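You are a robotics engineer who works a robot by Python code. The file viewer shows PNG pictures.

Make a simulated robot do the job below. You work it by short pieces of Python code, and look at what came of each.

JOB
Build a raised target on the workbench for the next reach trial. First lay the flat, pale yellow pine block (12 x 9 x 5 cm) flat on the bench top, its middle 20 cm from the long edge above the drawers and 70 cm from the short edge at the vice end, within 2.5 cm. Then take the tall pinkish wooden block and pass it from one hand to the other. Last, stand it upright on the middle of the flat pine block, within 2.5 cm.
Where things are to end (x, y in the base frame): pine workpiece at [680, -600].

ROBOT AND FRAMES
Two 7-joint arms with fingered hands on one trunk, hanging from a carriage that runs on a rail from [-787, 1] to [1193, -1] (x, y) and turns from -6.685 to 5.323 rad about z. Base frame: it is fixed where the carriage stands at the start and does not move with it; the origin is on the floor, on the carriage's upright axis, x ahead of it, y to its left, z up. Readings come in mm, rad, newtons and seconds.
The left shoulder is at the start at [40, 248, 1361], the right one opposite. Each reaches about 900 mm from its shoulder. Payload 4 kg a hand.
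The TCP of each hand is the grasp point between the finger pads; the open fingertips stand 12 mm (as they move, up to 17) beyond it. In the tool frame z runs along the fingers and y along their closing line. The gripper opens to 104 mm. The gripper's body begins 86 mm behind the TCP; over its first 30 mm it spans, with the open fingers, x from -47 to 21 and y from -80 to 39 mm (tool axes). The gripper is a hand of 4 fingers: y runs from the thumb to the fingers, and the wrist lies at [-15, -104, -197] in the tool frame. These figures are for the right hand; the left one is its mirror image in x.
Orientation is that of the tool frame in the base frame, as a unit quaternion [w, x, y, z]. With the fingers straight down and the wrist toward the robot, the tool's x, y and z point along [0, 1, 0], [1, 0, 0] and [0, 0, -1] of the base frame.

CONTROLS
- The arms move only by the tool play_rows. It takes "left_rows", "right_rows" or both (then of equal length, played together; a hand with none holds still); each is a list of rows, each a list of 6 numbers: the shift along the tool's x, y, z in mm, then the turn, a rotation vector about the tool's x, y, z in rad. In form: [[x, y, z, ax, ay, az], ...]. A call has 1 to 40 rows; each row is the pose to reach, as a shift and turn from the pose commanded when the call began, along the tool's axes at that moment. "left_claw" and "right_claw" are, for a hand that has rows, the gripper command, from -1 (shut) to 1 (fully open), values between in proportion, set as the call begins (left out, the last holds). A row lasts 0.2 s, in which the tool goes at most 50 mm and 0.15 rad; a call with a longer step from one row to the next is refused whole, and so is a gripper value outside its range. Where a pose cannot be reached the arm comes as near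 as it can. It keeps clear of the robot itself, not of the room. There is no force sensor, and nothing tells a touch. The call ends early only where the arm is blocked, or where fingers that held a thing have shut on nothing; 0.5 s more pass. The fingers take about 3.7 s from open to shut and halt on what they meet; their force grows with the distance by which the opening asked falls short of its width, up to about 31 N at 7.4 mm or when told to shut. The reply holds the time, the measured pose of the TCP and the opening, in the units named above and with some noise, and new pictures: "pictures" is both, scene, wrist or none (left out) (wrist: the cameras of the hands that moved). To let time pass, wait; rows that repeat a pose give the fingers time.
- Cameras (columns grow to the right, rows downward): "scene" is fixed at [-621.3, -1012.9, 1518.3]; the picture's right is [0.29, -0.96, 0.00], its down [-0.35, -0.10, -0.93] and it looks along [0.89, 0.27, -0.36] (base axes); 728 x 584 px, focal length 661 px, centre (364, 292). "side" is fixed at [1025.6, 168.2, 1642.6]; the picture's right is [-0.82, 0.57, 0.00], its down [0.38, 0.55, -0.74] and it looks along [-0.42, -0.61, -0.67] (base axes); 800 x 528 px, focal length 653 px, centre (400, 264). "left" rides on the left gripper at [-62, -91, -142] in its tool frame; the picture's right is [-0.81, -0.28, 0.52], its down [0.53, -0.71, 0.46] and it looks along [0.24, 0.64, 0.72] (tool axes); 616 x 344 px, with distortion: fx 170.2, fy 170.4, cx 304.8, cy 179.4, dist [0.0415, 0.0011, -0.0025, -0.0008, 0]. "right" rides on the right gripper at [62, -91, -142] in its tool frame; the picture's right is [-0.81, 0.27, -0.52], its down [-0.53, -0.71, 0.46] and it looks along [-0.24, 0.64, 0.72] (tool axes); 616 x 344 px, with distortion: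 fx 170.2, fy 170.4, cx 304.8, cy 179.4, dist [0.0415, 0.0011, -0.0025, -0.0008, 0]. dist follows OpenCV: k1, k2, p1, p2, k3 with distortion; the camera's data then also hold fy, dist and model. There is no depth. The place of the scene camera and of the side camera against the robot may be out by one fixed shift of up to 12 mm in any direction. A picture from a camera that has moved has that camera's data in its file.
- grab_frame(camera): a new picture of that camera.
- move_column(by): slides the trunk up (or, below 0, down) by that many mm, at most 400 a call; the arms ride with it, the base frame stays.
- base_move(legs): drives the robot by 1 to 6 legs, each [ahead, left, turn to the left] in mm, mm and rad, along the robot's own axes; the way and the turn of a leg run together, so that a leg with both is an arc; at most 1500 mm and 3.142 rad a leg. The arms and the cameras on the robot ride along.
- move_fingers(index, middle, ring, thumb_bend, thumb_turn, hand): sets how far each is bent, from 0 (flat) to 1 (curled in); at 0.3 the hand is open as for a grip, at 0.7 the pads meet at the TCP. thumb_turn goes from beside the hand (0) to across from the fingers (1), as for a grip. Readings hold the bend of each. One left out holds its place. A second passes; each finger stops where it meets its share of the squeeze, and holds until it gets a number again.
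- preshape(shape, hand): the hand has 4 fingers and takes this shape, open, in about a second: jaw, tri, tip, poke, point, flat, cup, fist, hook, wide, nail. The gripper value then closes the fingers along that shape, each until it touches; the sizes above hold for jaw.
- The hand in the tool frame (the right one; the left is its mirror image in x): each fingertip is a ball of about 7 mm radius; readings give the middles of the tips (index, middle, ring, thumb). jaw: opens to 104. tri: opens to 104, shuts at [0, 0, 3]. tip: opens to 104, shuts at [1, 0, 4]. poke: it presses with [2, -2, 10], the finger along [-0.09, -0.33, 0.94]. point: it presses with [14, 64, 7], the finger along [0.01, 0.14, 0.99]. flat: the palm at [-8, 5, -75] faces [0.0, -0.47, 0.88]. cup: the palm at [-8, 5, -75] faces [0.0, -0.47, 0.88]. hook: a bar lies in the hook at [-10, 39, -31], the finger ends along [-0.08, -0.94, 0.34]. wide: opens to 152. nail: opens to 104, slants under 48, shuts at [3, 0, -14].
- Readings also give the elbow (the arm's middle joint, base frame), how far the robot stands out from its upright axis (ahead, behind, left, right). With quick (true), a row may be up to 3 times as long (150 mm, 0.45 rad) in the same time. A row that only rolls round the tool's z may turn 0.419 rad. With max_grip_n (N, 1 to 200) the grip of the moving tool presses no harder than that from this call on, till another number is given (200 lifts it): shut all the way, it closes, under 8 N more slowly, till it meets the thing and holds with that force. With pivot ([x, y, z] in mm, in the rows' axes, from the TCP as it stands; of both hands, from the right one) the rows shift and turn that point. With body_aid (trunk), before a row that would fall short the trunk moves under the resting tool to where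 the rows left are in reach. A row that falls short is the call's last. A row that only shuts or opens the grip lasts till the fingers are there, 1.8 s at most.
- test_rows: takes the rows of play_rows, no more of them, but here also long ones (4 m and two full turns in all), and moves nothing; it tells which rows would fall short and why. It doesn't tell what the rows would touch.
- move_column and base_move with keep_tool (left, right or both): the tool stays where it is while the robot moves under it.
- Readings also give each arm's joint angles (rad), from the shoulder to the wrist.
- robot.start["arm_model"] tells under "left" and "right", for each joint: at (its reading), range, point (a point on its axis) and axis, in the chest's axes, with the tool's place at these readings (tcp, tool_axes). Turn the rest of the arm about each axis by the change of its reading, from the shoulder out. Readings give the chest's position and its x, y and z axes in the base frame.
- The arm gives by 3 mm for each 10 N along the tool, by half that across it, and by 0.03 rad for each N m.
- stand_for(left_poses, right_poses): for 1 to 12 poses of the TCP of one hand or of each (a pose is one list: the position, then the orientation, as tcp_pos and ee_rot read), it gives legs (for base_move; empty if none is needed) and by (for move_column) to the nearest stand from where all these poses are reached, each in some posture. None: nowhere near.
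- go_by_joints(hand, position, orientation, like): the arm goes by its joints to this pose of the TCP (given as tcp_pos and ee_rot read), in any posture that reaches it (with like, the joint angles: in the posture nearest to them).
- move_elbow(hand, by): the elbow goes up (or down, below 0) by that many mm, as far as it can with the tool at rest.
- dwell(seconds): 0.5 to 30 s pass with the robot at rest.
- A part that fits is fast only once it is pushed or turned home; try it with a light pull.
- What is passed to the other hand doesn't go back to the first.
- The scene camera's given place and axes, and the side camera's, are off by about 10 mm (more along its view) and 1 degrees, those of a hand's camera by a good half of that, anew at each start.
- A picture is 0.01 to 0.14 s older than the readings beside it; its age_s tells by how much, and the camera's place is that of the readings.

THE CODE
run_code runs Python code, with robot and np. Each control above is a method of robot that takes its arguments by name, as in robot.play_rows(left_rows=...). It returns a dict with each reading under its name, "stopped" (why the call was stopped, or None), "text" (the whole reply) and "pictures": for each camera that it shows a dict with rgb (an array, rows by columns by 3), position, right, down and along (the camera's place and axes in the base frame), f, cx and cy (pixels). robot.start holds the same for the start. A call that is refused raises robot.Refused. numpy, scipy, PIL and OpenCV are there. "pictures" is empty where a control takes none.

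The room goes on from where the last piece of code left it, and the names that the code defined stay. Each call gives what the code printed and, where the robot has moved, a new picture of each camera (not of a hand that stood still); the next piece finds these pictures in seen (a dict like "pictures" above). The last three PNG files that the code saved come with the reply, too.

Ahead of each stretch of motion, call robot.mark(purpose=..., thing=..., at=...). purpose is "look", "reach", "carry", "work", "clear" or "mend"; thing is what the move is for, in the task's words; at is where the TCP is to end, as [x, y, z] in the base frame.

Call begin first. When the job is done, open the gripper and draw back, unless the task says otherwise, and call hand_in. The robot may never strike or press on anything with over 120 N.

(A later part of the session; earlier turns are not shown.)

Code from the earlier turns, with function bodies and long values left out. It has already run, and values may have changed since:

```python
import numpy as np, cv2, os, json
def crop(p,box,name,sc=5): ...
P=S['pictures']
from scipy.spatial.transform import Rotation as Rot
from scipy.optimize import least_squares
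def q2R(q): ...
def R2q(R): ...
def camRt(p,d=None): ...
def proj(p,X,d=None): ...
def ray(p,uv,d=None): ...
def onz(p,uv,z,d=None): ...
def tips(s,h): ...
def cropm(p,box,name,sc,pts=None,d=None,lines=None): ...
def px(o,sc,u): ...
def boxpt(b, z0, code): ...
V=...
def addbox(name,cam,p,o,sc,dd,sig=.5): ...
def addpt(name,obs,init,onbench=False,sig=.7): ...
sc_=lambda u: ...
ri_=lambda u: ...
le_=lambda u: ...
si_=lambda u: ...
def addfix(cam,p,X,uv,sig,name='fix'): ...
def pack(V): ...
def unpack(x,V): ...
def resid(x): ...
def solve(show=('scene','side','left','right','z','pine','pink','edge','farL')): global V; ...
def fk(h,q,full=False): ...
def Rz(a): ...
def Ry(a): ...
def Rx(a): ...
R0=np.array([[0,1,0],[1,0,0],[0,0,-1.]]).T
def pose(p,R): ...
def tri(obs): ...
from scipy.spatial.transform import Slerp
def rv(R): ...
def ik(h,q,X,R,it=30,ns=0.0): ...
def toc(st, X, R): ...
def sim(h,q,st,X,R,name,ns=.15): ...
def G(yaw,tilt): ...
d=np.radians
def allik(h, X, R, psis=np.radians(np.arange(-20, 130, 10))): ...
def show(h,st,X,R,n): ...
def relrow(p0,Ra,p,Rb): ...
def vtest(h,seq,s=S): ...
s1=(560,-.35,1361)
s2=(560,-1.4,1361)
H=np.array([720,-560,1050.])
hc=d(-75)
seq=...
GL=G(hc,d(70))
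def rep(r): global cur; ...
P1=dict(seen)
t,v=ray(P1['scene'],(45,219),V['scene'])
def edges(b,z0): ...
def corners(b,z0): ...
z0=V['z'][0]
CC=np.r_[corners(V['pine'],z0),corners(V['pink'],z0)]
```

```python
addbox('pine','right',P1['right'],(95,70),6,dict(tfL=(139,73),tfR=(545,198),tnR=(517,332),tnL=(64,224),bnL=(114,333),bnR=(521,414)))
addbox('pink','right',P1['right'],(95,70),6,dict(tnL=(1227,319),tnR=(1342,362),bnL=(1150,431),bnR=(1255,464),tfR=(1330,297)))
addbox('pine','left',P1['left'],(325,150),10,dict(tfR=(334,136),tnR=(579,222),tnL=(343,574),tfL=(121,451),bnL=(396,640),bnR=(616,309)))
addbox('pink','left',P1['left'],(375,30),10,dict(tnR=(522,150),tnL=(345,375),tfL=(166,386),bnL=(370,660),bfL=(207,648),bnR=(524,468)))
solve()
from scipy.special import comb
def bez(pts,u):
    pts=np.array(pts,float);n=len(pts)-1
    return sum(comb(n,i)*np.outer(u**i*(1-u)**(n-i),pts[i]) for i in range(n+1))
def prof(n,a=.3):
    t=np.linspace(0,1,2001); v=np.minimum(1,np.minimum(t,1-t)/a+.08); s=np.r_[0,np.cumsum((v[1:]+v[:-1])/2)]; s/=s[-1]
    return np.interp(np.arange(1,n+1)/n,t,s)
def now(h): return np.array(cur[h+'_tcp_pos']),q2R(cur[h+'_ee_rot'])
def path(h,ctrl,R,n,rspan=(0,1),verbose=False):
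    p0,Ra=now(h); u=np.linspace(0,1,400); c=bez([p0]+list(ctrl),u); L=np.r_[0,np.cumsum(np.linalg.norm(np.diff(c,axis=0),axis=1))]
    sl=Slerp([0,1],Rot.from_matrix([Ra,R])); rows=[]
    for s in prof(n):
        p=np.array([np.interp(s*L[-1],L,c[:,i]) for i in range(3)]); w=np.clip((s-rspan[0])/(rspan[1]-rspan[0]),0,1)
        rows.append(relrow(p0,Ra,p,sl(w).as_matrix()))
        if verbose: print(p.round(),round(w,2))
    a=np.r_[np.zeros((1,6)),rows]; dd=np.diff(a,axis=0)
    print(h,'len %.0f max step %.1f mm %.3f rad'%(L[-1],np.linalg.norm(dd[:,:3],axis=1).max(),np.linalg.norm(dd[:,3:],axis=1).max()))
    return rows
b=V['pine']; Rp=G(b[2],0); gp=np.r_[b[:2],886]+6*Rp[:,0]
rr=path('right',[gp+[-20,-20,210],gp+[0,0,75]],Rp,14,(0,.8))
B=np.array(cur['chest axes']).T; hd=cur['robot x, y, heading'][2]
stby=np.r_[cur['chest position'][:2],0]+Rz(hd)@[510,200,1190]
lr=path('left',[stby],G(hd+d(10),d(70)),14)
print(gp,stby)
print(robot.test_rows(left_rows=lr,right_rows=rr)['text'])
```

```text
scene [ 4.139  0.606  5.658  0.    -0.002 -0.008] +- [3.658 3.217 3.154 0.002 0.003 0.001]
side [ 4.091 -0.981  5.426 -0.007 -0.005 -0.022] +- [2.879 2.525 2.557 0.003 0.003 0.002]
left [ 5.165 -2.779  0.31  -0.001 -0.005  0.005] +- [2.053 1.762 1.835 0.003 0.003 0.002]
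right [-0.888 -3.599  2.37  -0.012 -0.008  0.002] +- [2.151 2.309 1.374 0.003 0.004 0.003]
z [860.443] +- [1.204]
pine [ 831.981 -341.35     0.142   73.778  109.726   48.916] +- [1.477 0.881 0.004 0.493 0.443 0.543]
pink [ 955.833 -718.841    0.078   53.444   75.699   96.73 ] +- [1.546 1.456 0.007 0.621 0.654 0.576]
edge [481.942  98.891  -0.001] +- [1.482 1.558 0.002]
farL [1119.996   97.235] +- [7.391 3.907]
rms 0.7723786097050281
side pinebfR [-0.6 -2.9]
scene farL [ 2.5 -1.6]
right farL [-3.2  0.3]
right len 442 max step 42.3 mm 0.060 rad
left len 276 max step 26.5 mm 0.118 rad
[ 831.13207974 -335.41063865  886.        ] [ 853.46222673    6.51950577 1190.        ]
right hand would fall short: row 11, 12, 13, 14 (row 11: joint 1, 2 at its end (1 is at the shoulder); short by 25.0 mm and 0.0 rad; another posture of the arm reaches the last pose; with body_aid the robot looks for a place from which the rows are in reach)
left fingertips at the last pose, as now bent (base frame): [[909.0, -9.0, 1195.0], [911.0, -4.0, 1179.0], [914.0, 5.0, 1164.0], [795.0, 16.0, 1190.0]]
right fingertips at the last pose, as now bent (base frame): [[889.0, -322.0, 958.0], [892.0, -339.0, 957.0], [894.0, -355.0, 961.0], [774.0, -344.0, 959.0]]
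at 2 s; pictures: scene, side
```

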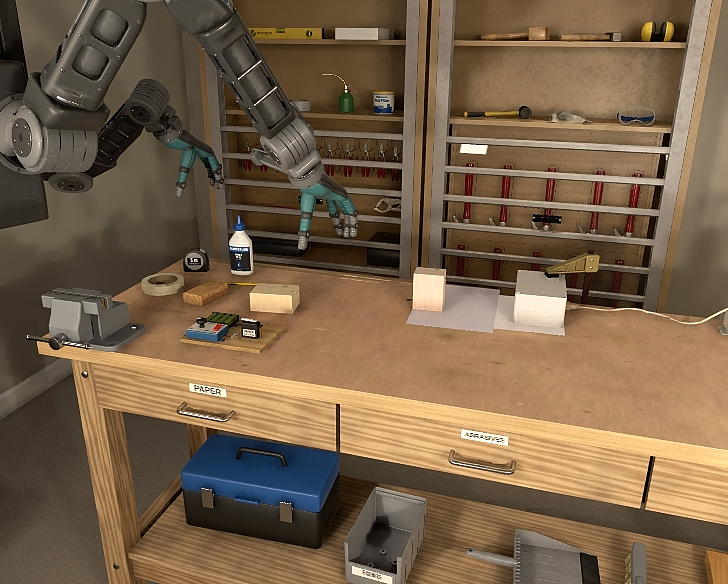

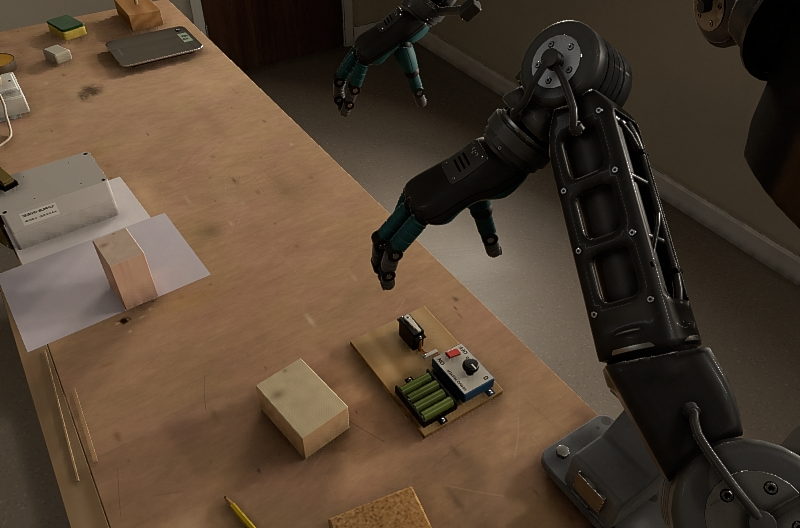

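```python
def stand(): return (cur['chest position'][0],cur['robot x, y, heading'][2],cur['chest position'][2])
st=stand(); q0=np.array(cur['right_joint angles']); pre=gp+[0,0,105]
for ps,m,q in allik('right',*toc(st,pre,Rp),np.radians([30,45,60,75])):
    if m<=0: continue
    print(round(ps),round(m,2),q.round(2))
    out=[]
    for t in np.linspace(0,1,7):
        x,r=fk('right',q0+(q-q0)*t); out.append(list((Rz(st[1])@x+[st[0],0,st[2]]).round().astype(int).tolist())+[int(np.degrees(np.arccos(np.clip(-r[2,2],-1,1))))])
    print('    ',out)
```

```text
30 0.73 [ 0.51  0.32 -0.48  1.59  0.53 -1.25 -0.02]
     [[549, -582, 1150, 0], [569, -617, 1121, 5], [599, -632, 1079, 9], [644, -615, 1031, 9], [703, -560, 991, 7], [771, -466, 973, 3], [831, -336, 991, 0]]
45 0.86 [ 0.63  0.48 -0.7   1.59  0.66 -1.15  0.14]
     [[549, -582, 1150, 0], [560, -625, 1124, 5], [582, -640, 1079, 7], [625, -621, 1027, 6], [689, -561, 984, 4], [764, -464, 969, 2], [831, -336, 991, 0]]
45 0.0 [ 0.63  0.48 -0.7   1.59 -2.48  1.15 -3.  ]
     [[549, -582, 1150, 0], [588, -591, 1141, 31], [639, -566, 1134, 67], [681, -496, 1115, 91], [711, -411, 1063, 83], [756, -356, 1001, 46], [831, -336, 991, 0]]
60 0.93 [ 0.79  0.61 -0.97  1.59  0.78 -1.03  0.29]
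     [[549, -582, 1150, 0], [550, -632, 1128, 5], [565, -649, 1080, 6], [608, -626, 1023, 6], [677, -561, 980, 5], [758, -461, 967, 3], [831, -336, 991, 0]]
60 0.15 [ 0.79  0.61 -0.97  1.59 -2.36  1.03 -2.85]
     [[549, -582, 1150, 0], [574, -606, 1142, 30], [620, -593, 1129, 64], [669, -524, 1103, 88], [706, -430, 1055, 83], [750, -362, 997, 48], [831, -336, 991, 0]]
75 0.93 [ 1.01  0.7  -1.28  1.59  0.89 -0.89  0.44]
     [[549, -582, 1150, 0], [539, -639, 1131, 5], [549, -655, 1079, 8], [595, -626, 1018, 9], [670, -554, 975, 9], [756, -453, 965, 7], [831, -336, 991, 0]]
75 0.3 [ 1.01  0.7  -1.28  1.59 -2.25  0.89 -2.7 ]
     [[549, -582, 1150, 0], [559, -622, 1143, 29], [599, -618, 1122, 62], [656, -551, 1091, 85], [704, -446, 1046, 83], [749, -364, 995, 51], [831, -336, 991, 0]]
at 2 s; pictures: none, as the robot has not moved
```

```python
robot.mark(purpose='reach',thing='tall pinkish block (left hand gets ready to receive it)',at=stby.round().tolist())
r=robot.play_rows(left_rows=lr); rep(r)
if r['stopped'] is None:
    pre=gp+[0,0,110]
    robot.mark(purpose='reach',thing='flat pine block',at=gp.round().tolist())
    rep(robot.go_by_joints(hand='right',position=pre.tolist(),orientation=R2q(Rp),like=[0.66,0.51,-0.76,1.59,0.69,-1.12,0.17]))
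```

```text
stopped: None clock 6.1
  left_tcp_pos [853.2, 6.8, 1188.9]
  left_ee_rot [0.367, 0.631, 0.524, -0.439]
  left_grip_width 103.9
  left_bend [0.3, 0.3, 0.3, 0.3, 0.97]
  left_fingertips [[-6.1, 57.6, 3.0], [10.9, 59.2, 4.7], [27.7, 59.8, 0.2], [0.2, -59.1, 2.2]]
  left_joint angles [-0.059, 0.955, -0.031, 2.161, 1.375, -0.569, 0.97]
  left_elbow [541.6, 459.6, 1166.9]
  right_tcp_pos [548.1, -582.9, 1149.3]
  right_ee_rot [-0.001, 0.822, 0.57, 0.0]
  right_grip_width 103.8
  right_bend [0.3, 0.3, 0.3, 0.3, 0.97]
  right_fingertips [[5.7, 58.8, 2.5], [-11.0, 58.8, 3.1], [-27.7, 59.1, -0.4], [0.1, -59.4, 2.5]]
  right_joint angles [-0.141, 2.552, -0.543, 2.185, 1.131, 0.033, 1.232]
  right_elbow [247.2, -450.5, 1616.0]
  left joints allow a turn about the tool's z of [3.491, -2.443]
  trunk travel left (down, up) [-483.0, 280.0]
  robot x, y, heading [302.3, 4.1, -0.36]
  stands out [582.0, 94.0, 595.0, 532.0]
  chest position [306.1, -1.1, 1361.9]
stopped: None clock 11.0
  left_tcp_pos [853.2, 6.7, 1188.6]
  left_ee_rot [0.367, 0.631, 0.524, -0.439]
  left_grip_width 103.9
  left_bend [0.3, 0.3, 0.3, 0.3, 0.97]
  left_fingertips [[-6.1, 57.6, 3.0], [10.9, 59.2, 4.7], [27.7, 59.8, 0.2], [0.2, -59.1, 2.2]]
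  left_joint angles [-0.059, 0.955, -0.033, 2.161, 1.374, -0.567, 0.97]
  left_elbow [541.6, 459.6, 1166.9]
  right_tcp_pos [832.0, -335.5, 994.5]
  right_ee_rot [-0.001, 0.655, 0.756, -0.001]
  right_grip_width 103.8
  right_bend [0.3, 0.3, 0.3, 0.3, 0.97]
  right_fingertips [[5.7, 58.8, 2.5], [-11.0, 58.8, 3.1], [-27.7, 59.1, -0.4], [0.1, -59.4, 2.5]]
  right_joint angles [0.663, 0.511, -0.747, 1.59, 0.693, -1.138, 0.171]
  right_elbow [389.0, -446.6, 1143.9]
  trunk travel left (down, up) [-483.0, 280.0]
  robot x, y, heading [302.3, 4.1, -0.36]
  stands out [689.0, 94.0, 595.0, 471.0]
  chest position [306.1, -1.2, 1361.6]
at 11 s; pictures: scene, right, left, side
```

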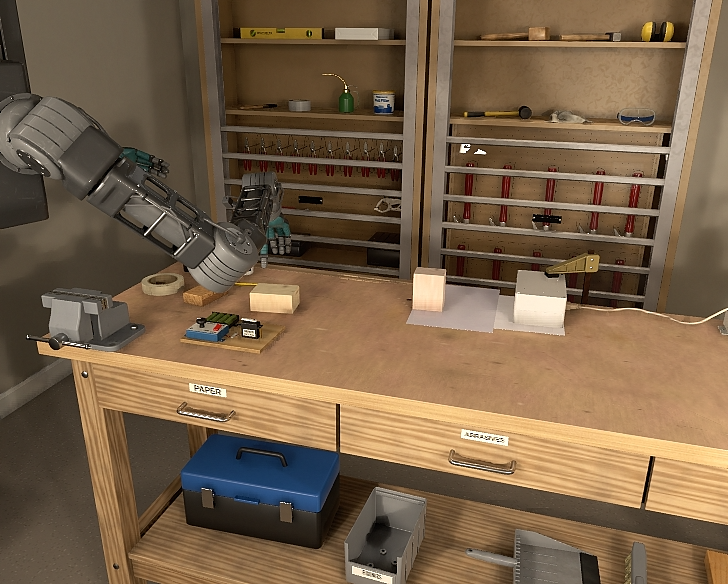

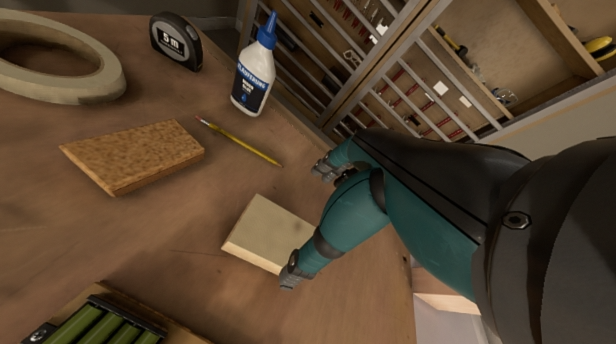

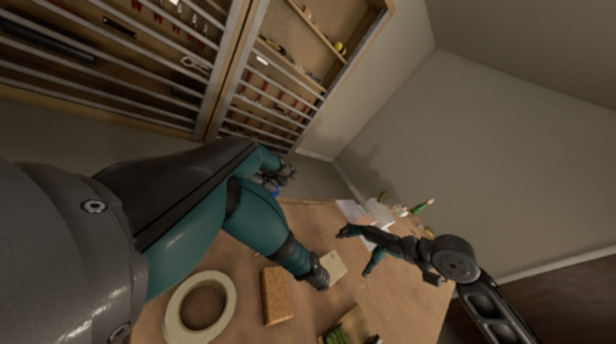

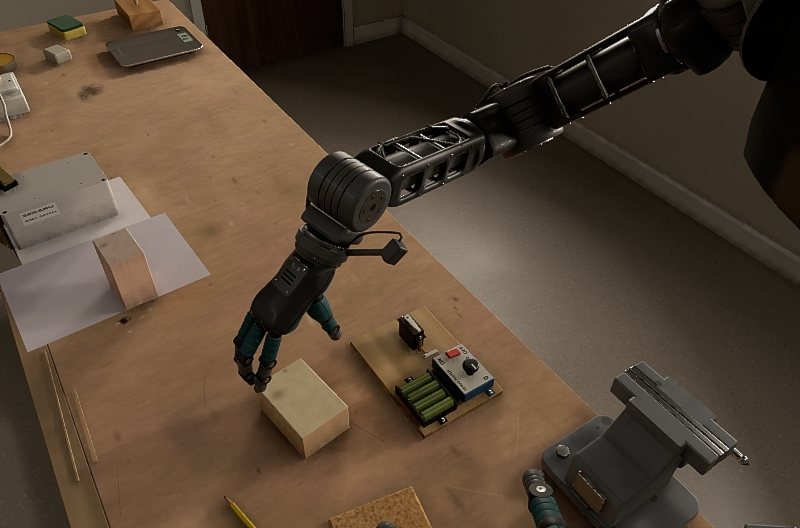

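```python
P2=dict(seen); S2=cur
z0=V['z'][0]; CC=np.r_[corners(V['pine'],z0),corners(V['pink'],z0),tips(cur,'right')]
cropm(P2['right'],(205,150,365,300),'a.png',6,CC,V['right'])
cropm(P2['side'],(220,290,380,470),'b.png',5,CC,V['side'])
p0,Ra=now('right')
tp=np.array([680,-594,886.])
print(robot.test_rows(right_rows=[relrow(p0,Ra,X,R) for X,R in[(gp,Rp),(gp+[0,0,70],Rp),(tp+[0,0,70],R0),(tp,R0),(tp+[0,0,130],R0)]])['text'])
```

```text
every row is in reach
right fingertips at the last pose, as now bent (base frame): [[737.0, -588.0, 1014.0], [738.0, -605.0, 1013.0], [738.0, -622.0, 1017.0], [620.0, -594.0, 1015.0]]
at 11 s; pictures: scene, side, a.png, b.png
```

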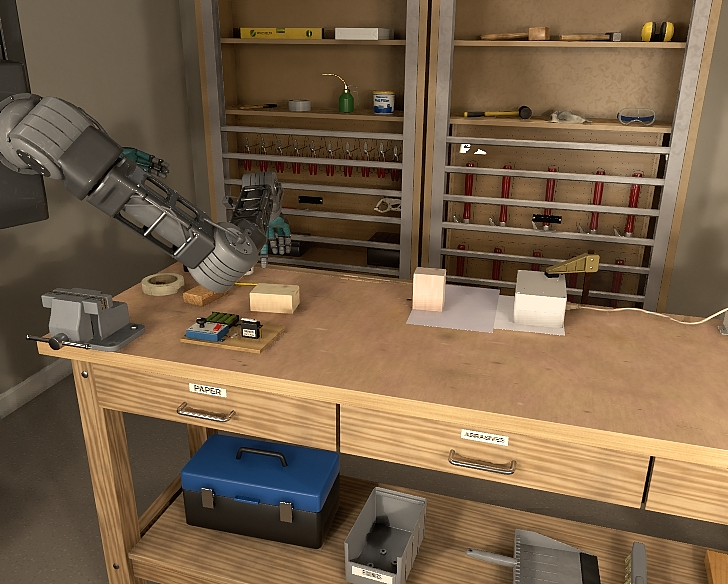

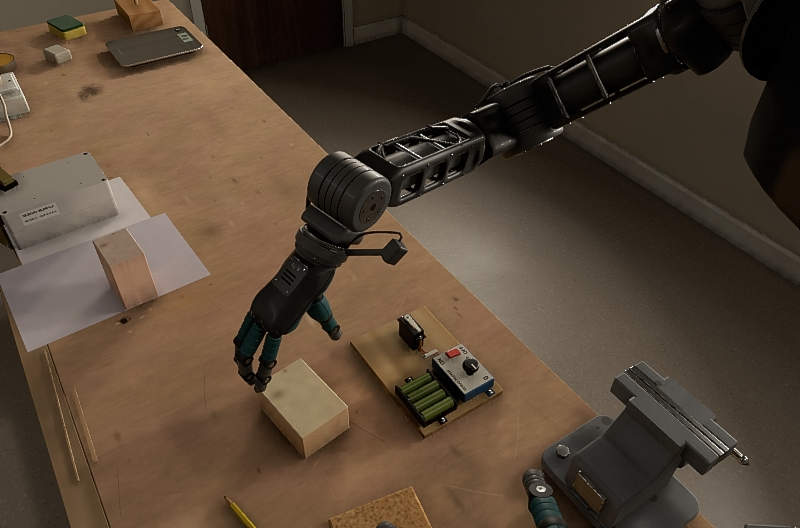

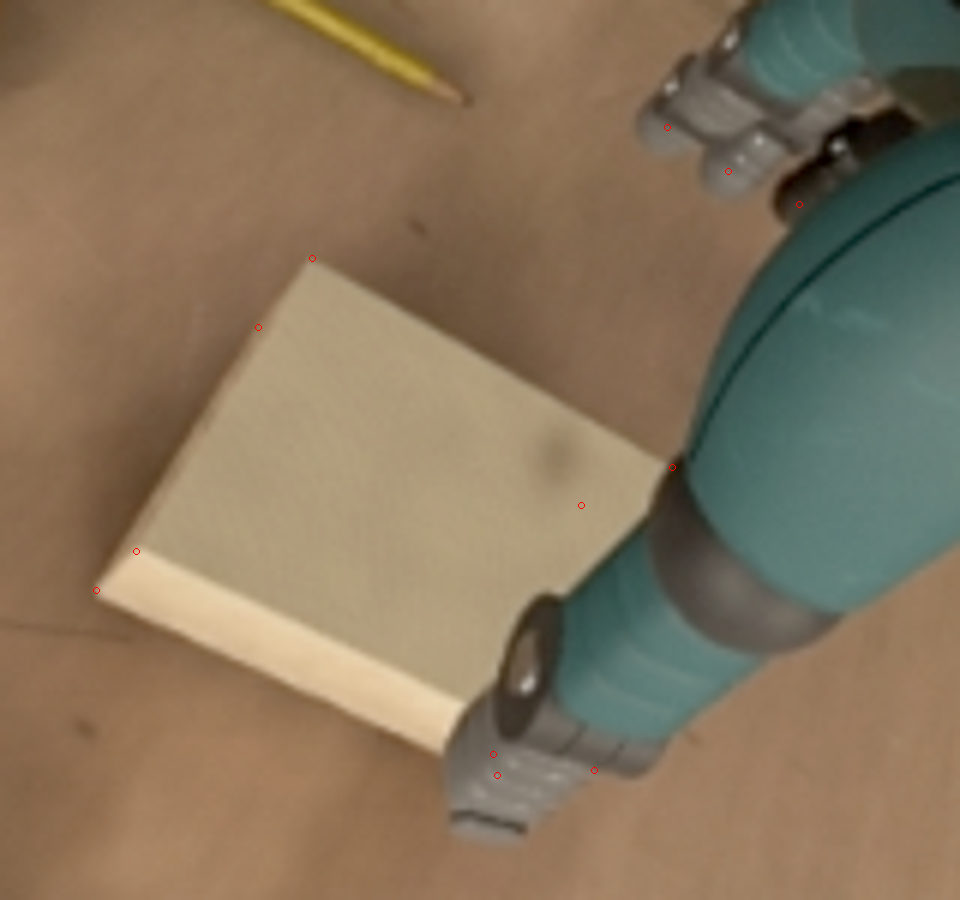

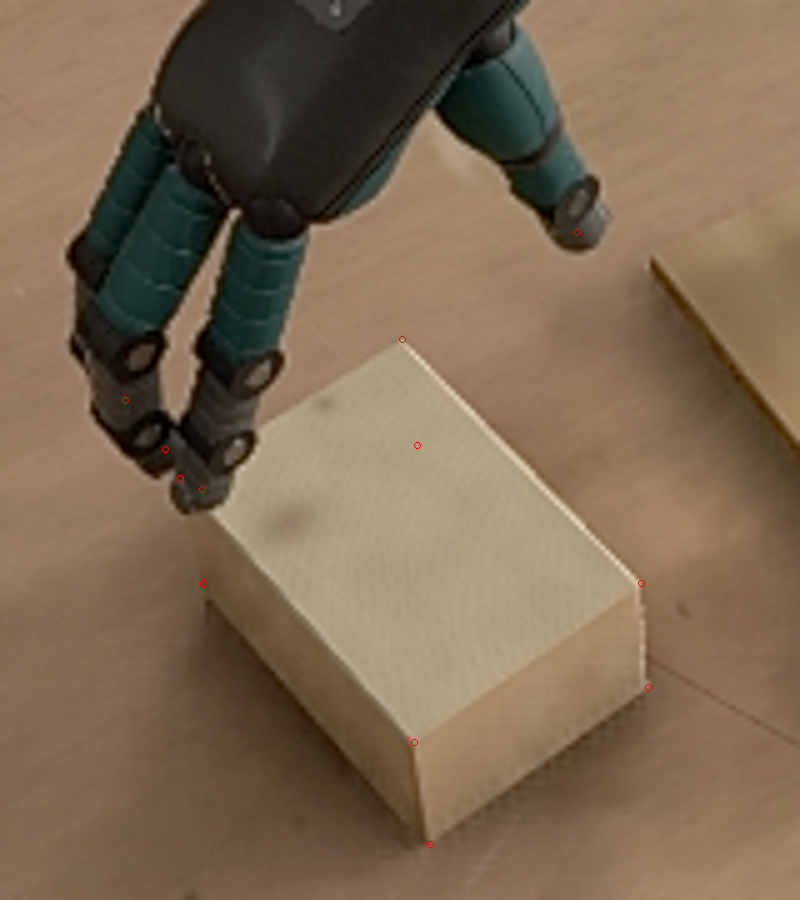

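```python
def rep(r,hs=('left','right')):
    global cur
    cur=r
    print('stopped:',r['stopped'],'clock',r.get('clock'),'base',r['robot x, y, heading'],r['chest position'])
    for k in r:
        if k.startswith(tuple(hs)) and not k.endswith('shape'): print(' ',k,r[k])
rep(robot.play_rows(right_rows=path('right',[gp],Rp,6)),['right'])
if cur['stopped'] is None:
    rep(robot.play_rows(right_rows=[[0]*6],right_claw=-1),['right'])
print(cur['text'])
```

```text
right len 109 max step 24.2 mm 0.001 rad
stopped: None clock 12.7 base [302.3, 4.1, -0.36] [306.2, -1.2, 1361.6]
  right_tcp_pos [831.7, -335.6, 886.2]
  right_ee_rot [0.0, 0.655, 0.756, 0.0]
  right_grip_width 103.8
  right_bend [0.3, 0.3, 0.3, 0.3, 0.97]
  right_fingertips [[5.7, 58.8, 2.5], [-11.0, 58.8, 3.1], [-27.7, 59.1, -0.4], [0.1, -59.4, 2.5]]
  right_joint angles [0.574, 0.443, -0.792, 1.372, 0.637, -0.901, 0.094]
  right_elbow [381.7, -422.0, 1118.4]
  right joints allow a turn about the tool's z of [2.269, -1.396]
stopped: None clock 14.6 base [302.3, 4.1, -0.36] [306.1, -1.1, 1361.6]
  right_tcp_pos [831.3, -335.5, 886.2]
  right_ee_rot [-0.001, 0.655, 0.756, -0.001]
  right_grip_width 63.8
  right_bend [0.43, 0.43, 0.43, 0.49, 0.99]
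  right_fingertips [[5.7, 42.3, 3.4], [-10.8, 42.9, 4.5], [-28.3, 41.6, -0.2], [0.2, -41.0, 3.5]]
  right_joint angles [0.574, 0.443, -0.792, 1.372, 0.639, -0.902, 0.094]
  right_elbow [381.7, -422.0, 1118.4]
  right joints allow a turn about the tool's z of [2.269, -1.396]
clock: 14.6
left_tcp_pos: [853.2, 6.7, 1188.5]
left_ee_rot: [0.367, 0.631, 0.524, -0.439]
left_grip_width: 103.9
left_shape: jaw
left_bend: [0.3, 0.3, 0.3, 0.3, 0.97]
left_fingertips: [[-6.1, 57.6, 3.0], [10.9, 59.2, 4.7], [27.7, 59.8, 0.2], [0.2, -59.1, 2.2]]
left_joint angles: [-0.059, 0.955, -0.033, 2.161, 1.374, -0.567, 0.97]
left_elbow: [541.6, 459.6, 1166.9]
right_tcp_pos: [831.3, -335.5, 886.2]
right_ee_rot: [-0.001, 0.655, 0.756, -0.001]
right_grip_width: 63.8
right_shape: jaw
right_bend: [0.43, 0.43, 0.43, 0.49, 0.99]
right_fingertips: [[5.7, 42.3, 3.4], [-10.8, 42.9, 4.5], [-28.3, 41.6, -0.2], [0.2, -41.0, 3.5]]
right_joint angles: [0.574, 0.443, -0.792, 1.372, 0.639, -0.902, 0.094]
right_elbow: [381.7, -422.0, 1118.4]
right joints allow a turn about the tool's z of: [2.269, -1.396]
trunk travel left (down, up): [-483.0, 280.0]
robot x, y, heading: [302.3, 4.1, -0.36]
stands out: [686.0, 94.0, 595.0, 451.0]
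chest position: [306.1, -1.1, 1361.6]
chest axes: [[0.9358, -0.3526, 0.0], [0.3526, 0.9358, 0.0], [0.0, 0.0, 1.0]]
at 15 s; pictures: scene, right, side
```

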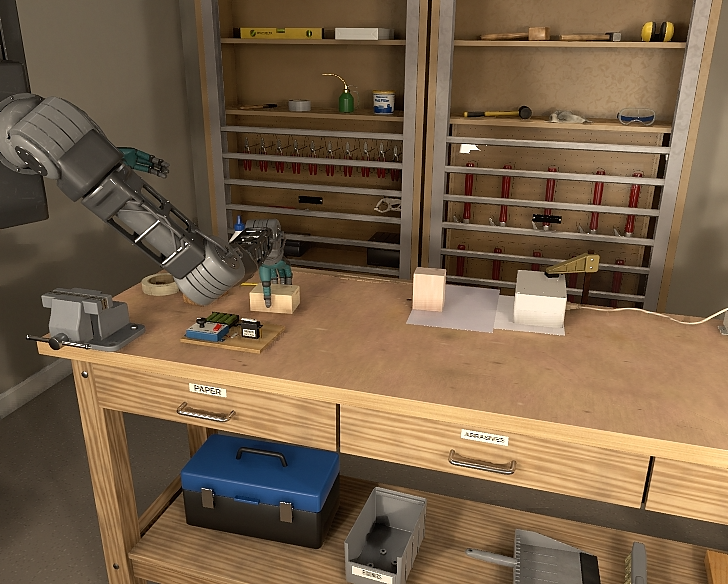

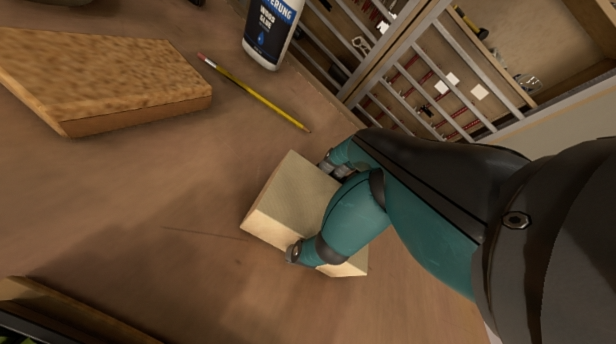

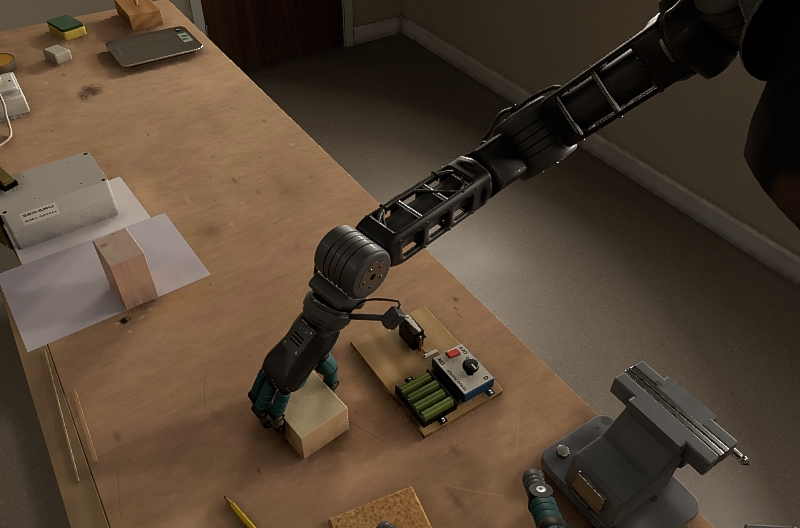

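```python
P3=dict(seen); S3=cur
p0,Ra=now('right'); pine_in=(corners(V['pine'],z0)-p0)@Ra
tp=np.array([680,-600,0])-R0@pine_in.mean(0)*[1,1,0]+[0,0,p0[2]]
print(tp)
robot.mark(purpose='carry',thing='flat pine block',at=tp.round().tolist())
rows=path('right',[p0+[0,0,130],tp+[0,0,140],tp+[0,0,16]],R0,14,(.15,.85))
rep(robot.play_rows(right_rows=rows,pictures='both'),['right'])
p1,R1=now('right'); CC=p1+pine_in@R1.T
cropm(cur['pictures']['right'],(225,135,385,290),'a.png',6,CC,V['right'])
cropm(cur['pictures']['scene'],(350,280,470,380),'b.png',7,CC,V['scene'])
```

```text
[ 680.15524534 -594.11210763  886.2       ]
right len 393 max step 37.6 mm 0.020 rad
stopped: stopped in row 12 (right hand): the held thing left the tool; the commanded pose is now the measured one clock 17.4 base [302.3, 4.1, -0.36] [306.2, -1.0, 1361.6]
  right_tcp_pos [682.3, -587.2, 930.9]
  right_ee_rot [0.001, 0.709, 0.706, 0.001]
  right_grip_width 21.3
  right_bend [0.68, 0.62, 0.52, 0.8, 1.0]
  right_fingertips [[6.1, 13.1, 2.0], [-10.8, 19.0, 2.0], [-27.3, 31.1, 0.2], [1.4, -1.0, -2.7]]
  right_joint angles [0.297, 0.986, -0.459, 1.515, 1.148, -0.812, -0.216]
  right_elbow [239.1, -520.5, 1185.6]
  right joints allow a turn about the tool's z of [3.316, -1.745]
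at 17 s; pictures: scene, right, side, a.png, b.png
```

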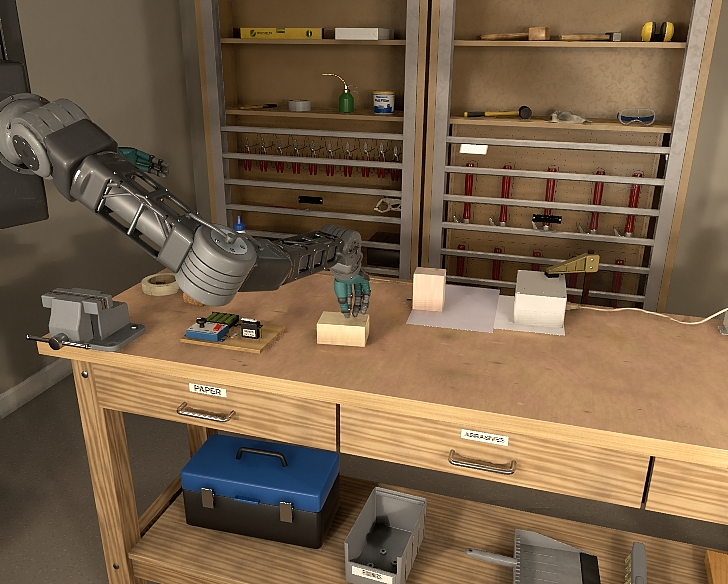

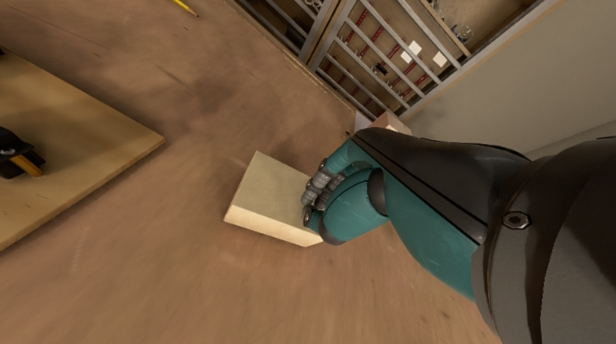

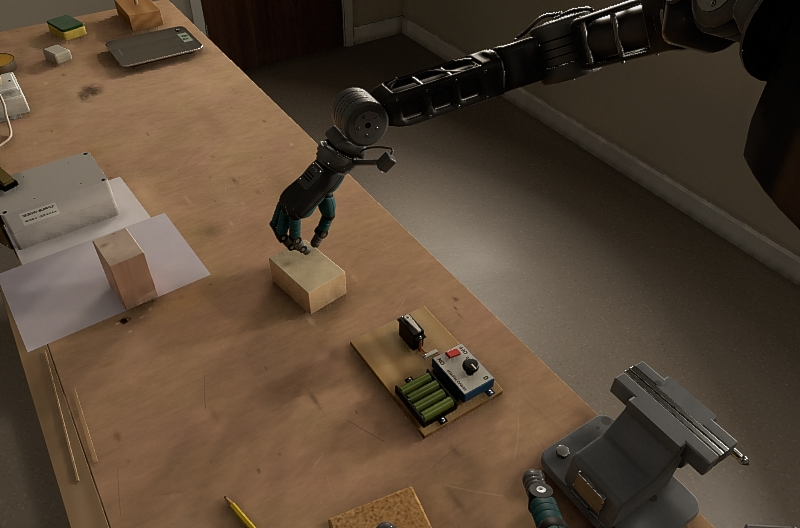

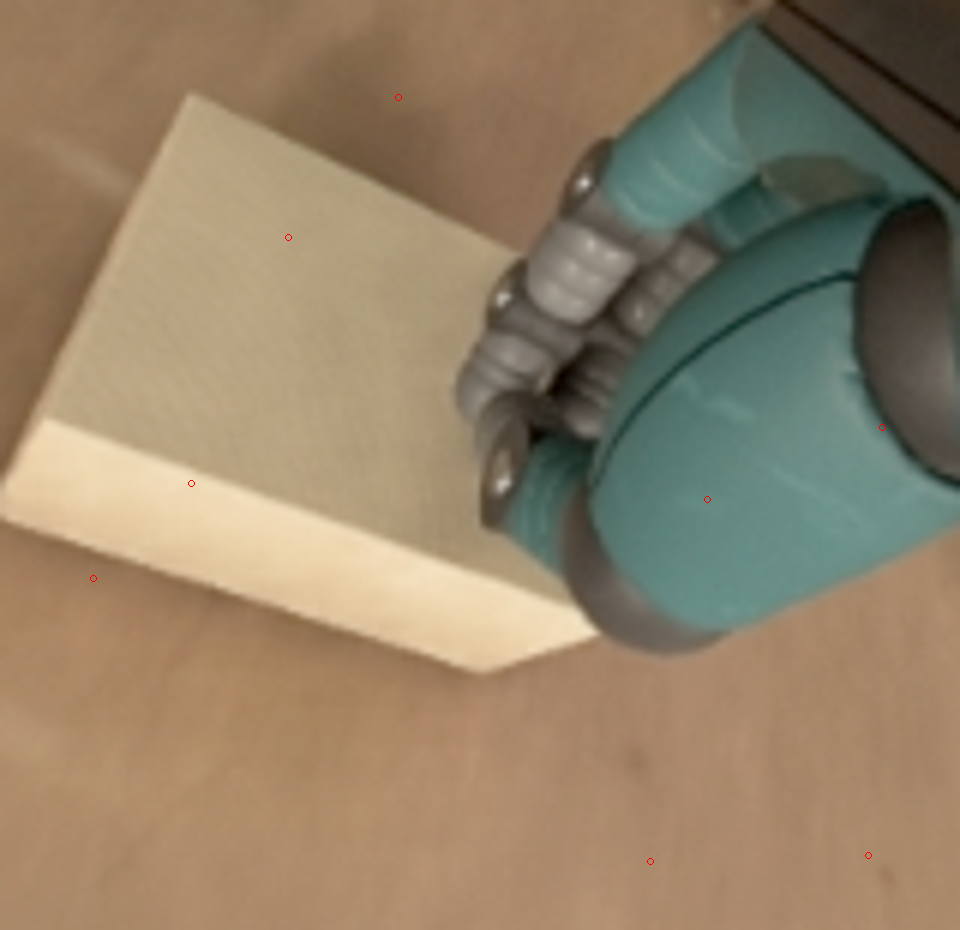

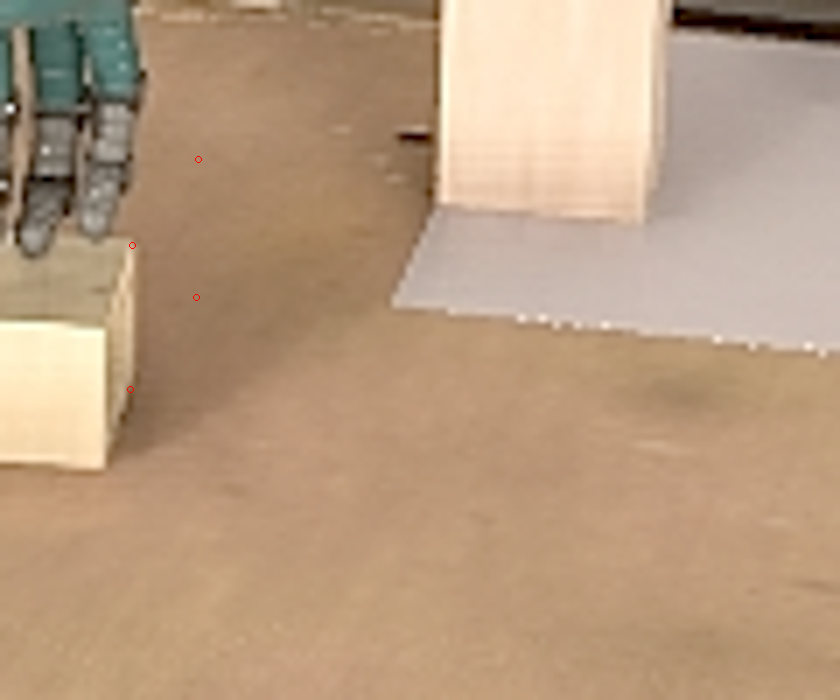

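```python
P4=dict(seen); S4=cur
print(cur['text'])
CC=np.r_[corners(V['pine'],z0),tips(S3,'right')]
cropm(P3['right'],(225,135,385,290),'a.png',6,CC,V['right'])
cropm(P3['scene'],(235,250,315,325),'b.png',11,CC,V['scene'])
cropm(P3['side'],(235,330,375,470),'c.png',7,CC,V['side'])
```

```text
clock: 17.4
left_tcp_pos: [853.3, 6.9, 1188.5]
left_ee_rot: [0.367, 0.631, 0.524, -0.439]
left_grip_width: 103.9
left_shape: jaw
left_bend: [0.3, 0.3, 0.3, 0.3, 0.97]
left_fingertips: [[-6.1, 57.6, 3.0], [10.9, 59.2, 4.7], [27.7, 59.8, 0.2], [0.2, -59.1, 2.2]]
left_joint angles: [-0.059, 0.955, -0.033, 2.161, 1.374, -0.567, 0.97]
left_elbow: [541.6, 459.6, 1166.9]
right_tcp_pos: [682.3, -587.2, 930.9]
right_ee_rot: [0.001, 0.709, 0.706, 0.001]
right_grip_width: 21.3
right_shape: jaw
right_bend: [0.68, 0.62, 0.52, 0.8, 1.0]
right_fingertips: [[6.1, 13.1, 2.0], [-10.8, 19.0, 2.0], [-27.3, 31.1, 0.2], [1.4, -1.0, -2.7]]
right_joint angles: [0.297, 0.986, -0.459, 1.515, 1.148, -0.812, -0.216]
right_elbow: [239.1, -520.5, 1185.6]
right joints allow a turn about the tool's z of: [3.316, -1.745]
trunk travel left (down, up): [-482.0, 281.0]
robot x, y, heading: [302.3, 4.1, -0.36]
stands out: [629.0, 94.0, 595.0, 587.0]
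chest position: [306.2, -1.0, 1361.6]
chest axes: [[0.9358, -0.3525, 0.0], [0.3525, 0.9358, 0.0001], [0.0, -0.0001, 1.0]]
stopped in row 12 (right hand): the held thing left the tool; the commanded pose is now the measured one
at 17 s; pictures: a.png, b.png, c.png
```

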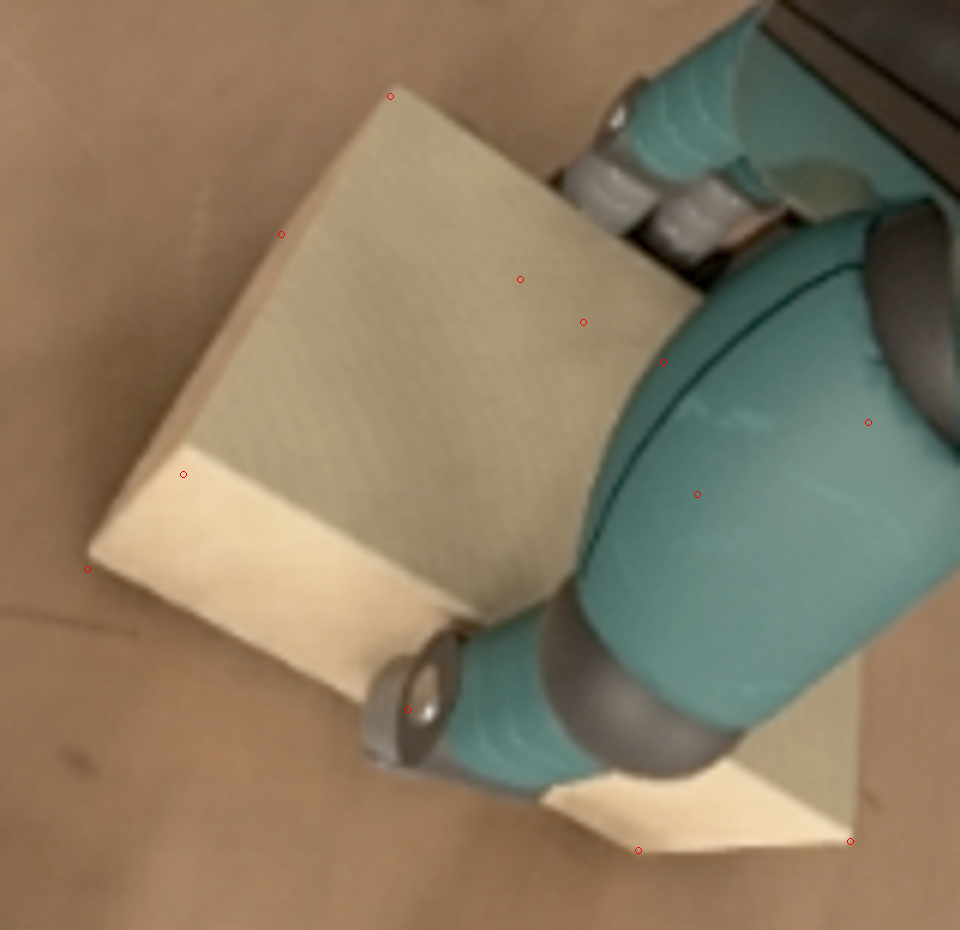

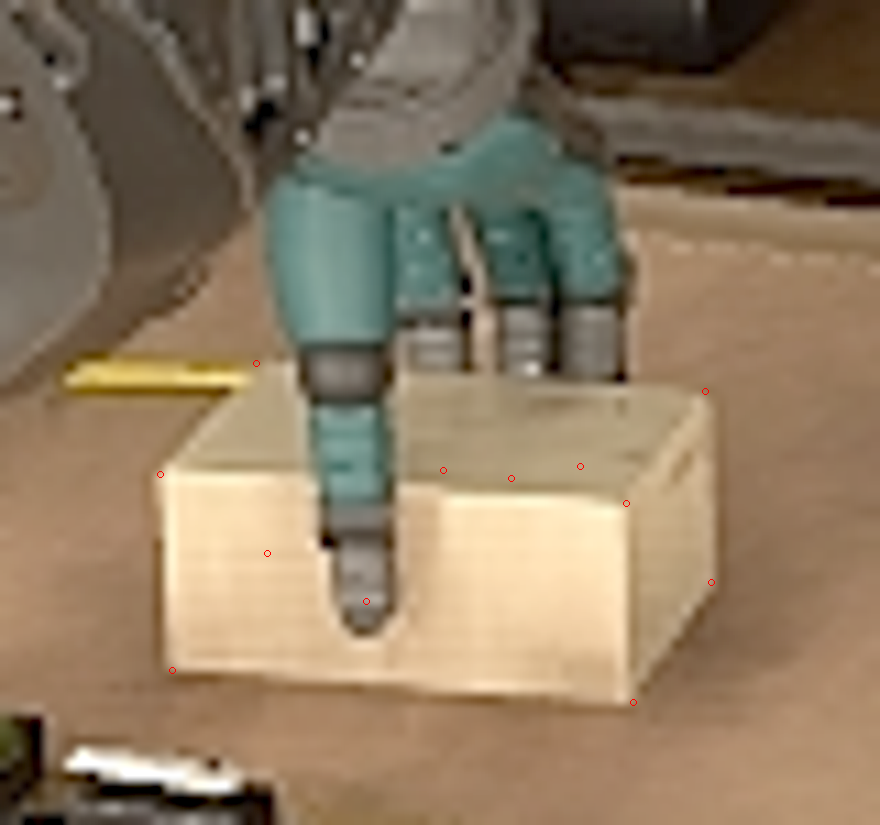

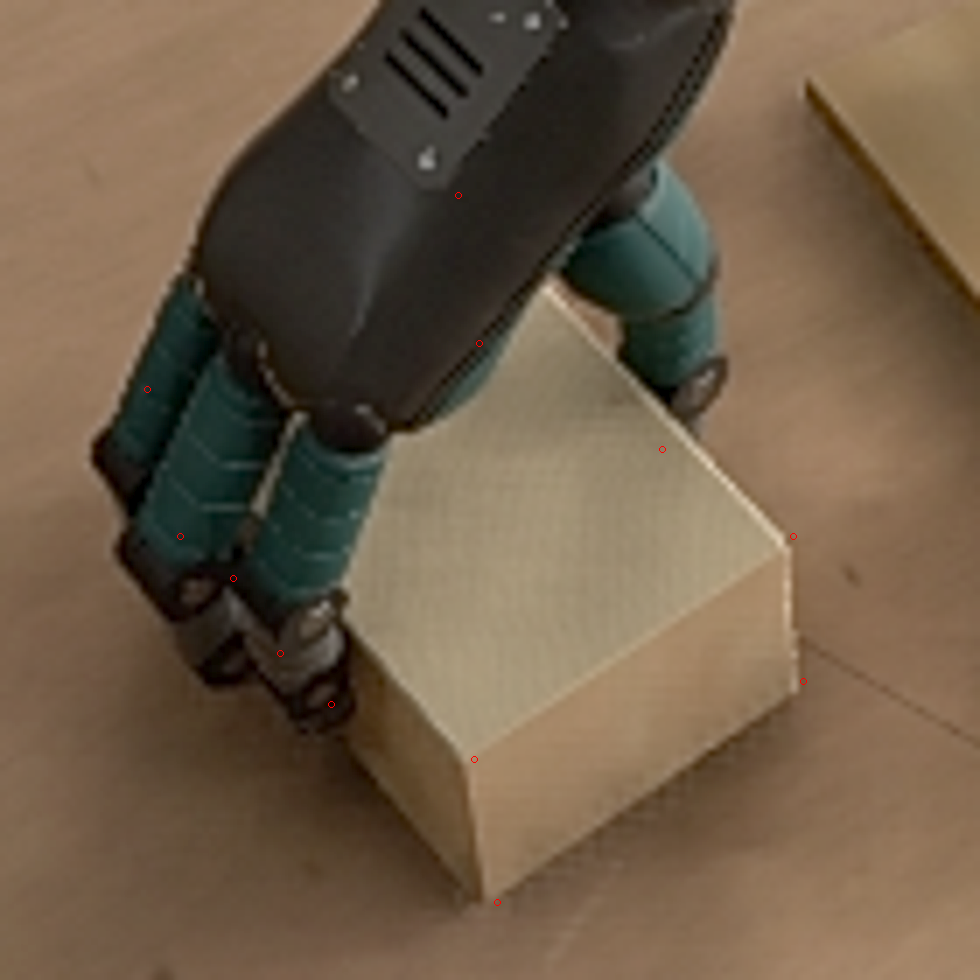

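```python
cropm(P4['scene'],(305,295,385,360),'a.png',11)
cropm(P4['side'],(255,230,360,325),'b.png',9)
```

```text
at 17 s; pictures: a.png, b.png
```

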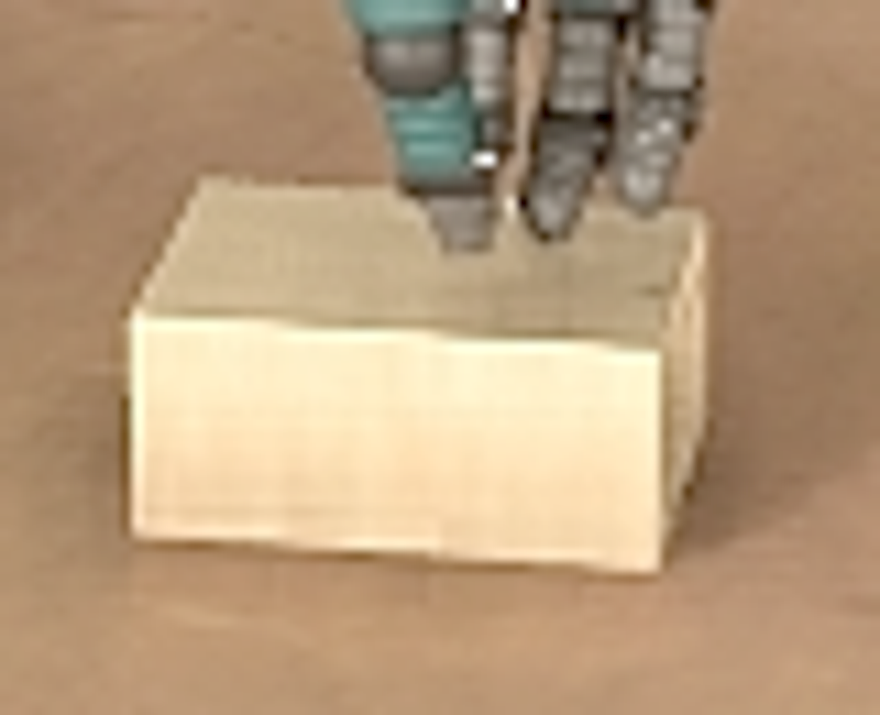

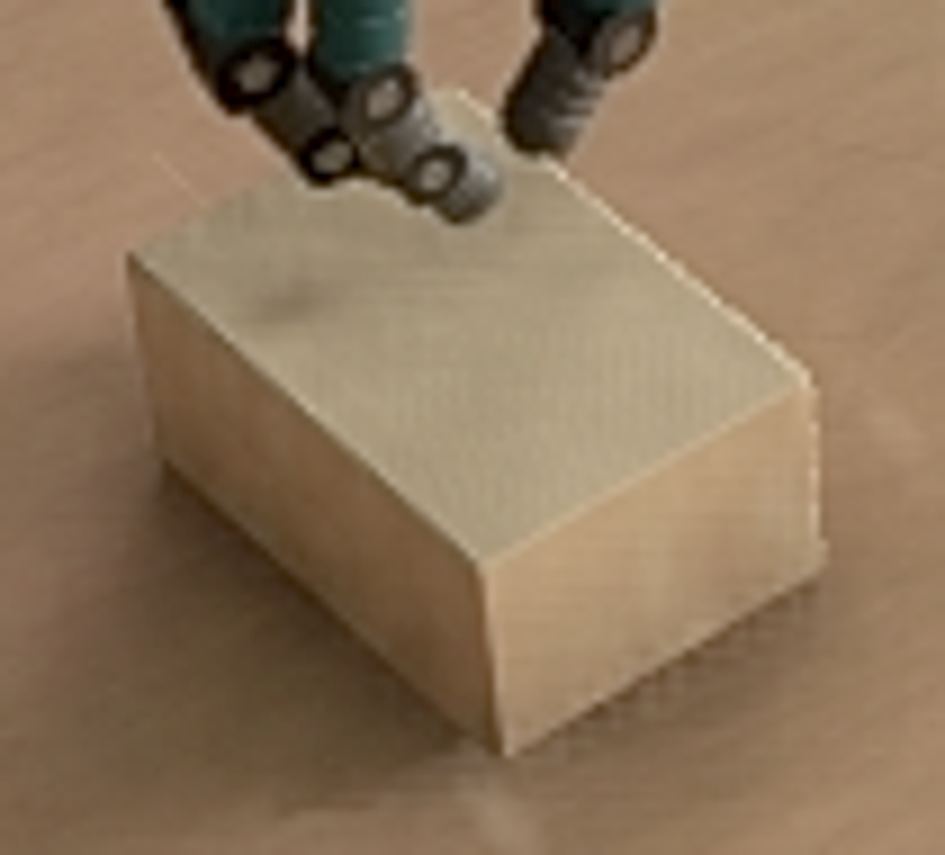

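```python
V['pine2']=np.array([690,-555,.2,74,110,49.])
addbox('pine2','scene',P4['scene'],(305,295),11,dict(tnL=(130,314),tnR=(663,350),tfR=(706,211),tfL=(203,177),bnL=(134,534),bnR=(662,573)))
addbox('pine2','side',P4['side'],(255,230),9,dict(tnR=(453,90),tnL=(810,376),tfL=(483,567),tfR=(125,253),bnL=(824,564),bfL=(504,760),bfR=(163,458)))
addbox('pine2','right',P4['right'],(225,135),6,dict(tfL=(189,92),tnL=(45,417),bnR=(483,675)))
addbox('pine','right',P2['right'],(205,150),6,dict(tfL=(313,258),tnL=(141,546),bnL=(94,595)))
solve(('scene','side','left','right','z','pine','pine2','pink','edge'))
```

```text
scene [ 1.425  0.952  7.666  0.001 -0.001 -0.008] +- [3.164 2.895 2.91  0.002 0.002 0.001]
side [ 3.715 -1.671  6.187 -0.008 -0.004 -0.021] +- [2.345 2.192 2.008 0.002 0.002 0.002]
left [ 5.756 -2.98   0.159 -0.    -0.005  0.006] +- [1.985 1.752 1.77  0.003 0.003 0.002]
right [-0.376 -1.67   3.351 -0.008 -0.009  0.004] +- [0.964 1.237 1.126 0.002 0.001 0.002]
z [860.864] +- [1.119]
pine [ 831.796 -341.67     0.142   73.617  109.459   48.998] +- [1.12  0.854 0.003 0.448 0.405 0.504]
pine2 [ 705.276 -568.834    0.153   73.074  109.213   49.484] +- [1.077 0.915 0.005 0.58  0.636 0.557]
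pink [ 955.151 -718.585    0.076   53.368   75.5     96.865] +- [1.344 1.36  0.007 0.622 0.645 0.551]
edge [482.102  98.919  -0.001] +- [1.452 1.444 0.002]
rms 0.7986734868080863
side pinebfR [-0.6 -2.9]
side pinktfL [-1.1  0.1]
scene farL [ 2.3 -1.8]
right farL [-3.1  0.6]
side pine2bfR [-0.2 -1.2]
at 17 s; pictures: none, as the robot has not moved
```

```python
def tl(s,X,h='right'): return ((X-np.array(s[h+'_tcp_pos']))@q2R(s[h+'_ee_rot'])).round(1)
def t2(Pp,s,o1,s1,u1,o2,s2,u2): return tl(s,tri([('right',Pp['right'],px(o1,s1,u1)),('side',Pp['side'],px(o2,s2,u2))]))
print('open thumbIP',t2(P2,S2,(205,150),6,(530,668),(220,290),5,(578,203)),'PIP',t2(P2,S2,(205,150),6,(727,45),(220,290),5,(260,373)),'DIP',t2(P2,S2,(205,150),6,(678,85),(220,290),5,(232,452)))
print('grip thumbIP',t2(P3,S3,(225,135),6,(425,697),(235,330),7,(702,385)),'PIP',t2(P3,S3,(225,135),6,(620,115),(235,330),7,(318,622)),'thumb ring',t2(P3,S3,(225,135),6,(650,660),(235,330),7,(655,285)))
print('shut thumbIP',t2(P4,S4,(225,135),6,(505,470),(255,230),9,(625,40)),'PIP',t2(P4,S4,(225,135),6,(585,180),(255,230),9,(385,97)),'DIP',t2(P4,S4,(225,135),6,(505,295),(255,230),9,(437,175)))
def fit6(dims,obs,x0):
    def pts(x,code):
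        l=np.array([(-.5 if code[1]=='n' else .5)*dims[0],(.5 if code[2]=='L' else -.5)*dims[1],(.5 if code[0]=='t' else -.5)*dims[2]])
        return x[:3]+Rot.from_euler('xyz',x[3:6]).apply(l)
    def f(x): return np.concatenate([proj(p,pts(x,c),V[cam])[0]-px(o,sc,u) for cam,p,o,sc,dd in obs for c,u in dd.items()])
    s=least_squares(f,x0,x_scale='jac'); print('centre',s.x[:3].round(1),'rpy deg',np.degrees(s.x[3:]).round(1),'rms px %.2f'%np.sqrt(np.mean(s.fun**2))); return s.x
x=fit6(V['pine'][3:],[('right',P3['right'],(225,135),6,dict(tfL=(396,84),tnL=(188,445),bnL=(88,552),tnR=(856,842))),('side',P3['side'],(235,330),7,dict(tnL=(786,543),tfL=(468,757),bfL=(485,908),bnL=(798,688))),('scene',P3['scene'],(235,250),11,dict(tnL=(162,470),tnR=(628,498),tfR=(706,392),bnL=(168,668),bnR=(632,702)))],[832,-341,885,0,0,.14])
print(tl(S3,x[:3]))
```

```text
open thumbIP [  8.6 -54.8 -20.5] PIP [ 14.6  41.8 -36.8] DIP [ 12.2  51.9 -13.8]
grip thumbIP [  7.9 -47.  -20.7] PIP [ 14.9  45.8 -39.3] thumb ring [ -0.8 -43.  -50. ]
shut thumbIP [ 11.7 -15.8 -23.7] PIP [ 16.8  32.6 -34.5] DIP [ 14.2  23.5 -10.4]
centre [ 832.3 -341.6  885.8] rpy deg [-0.   0.3  6.8] rms px 0.33
[-6.2  0.1  0.4]
at 17 s; pictures: none, as the robot has not moved
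```

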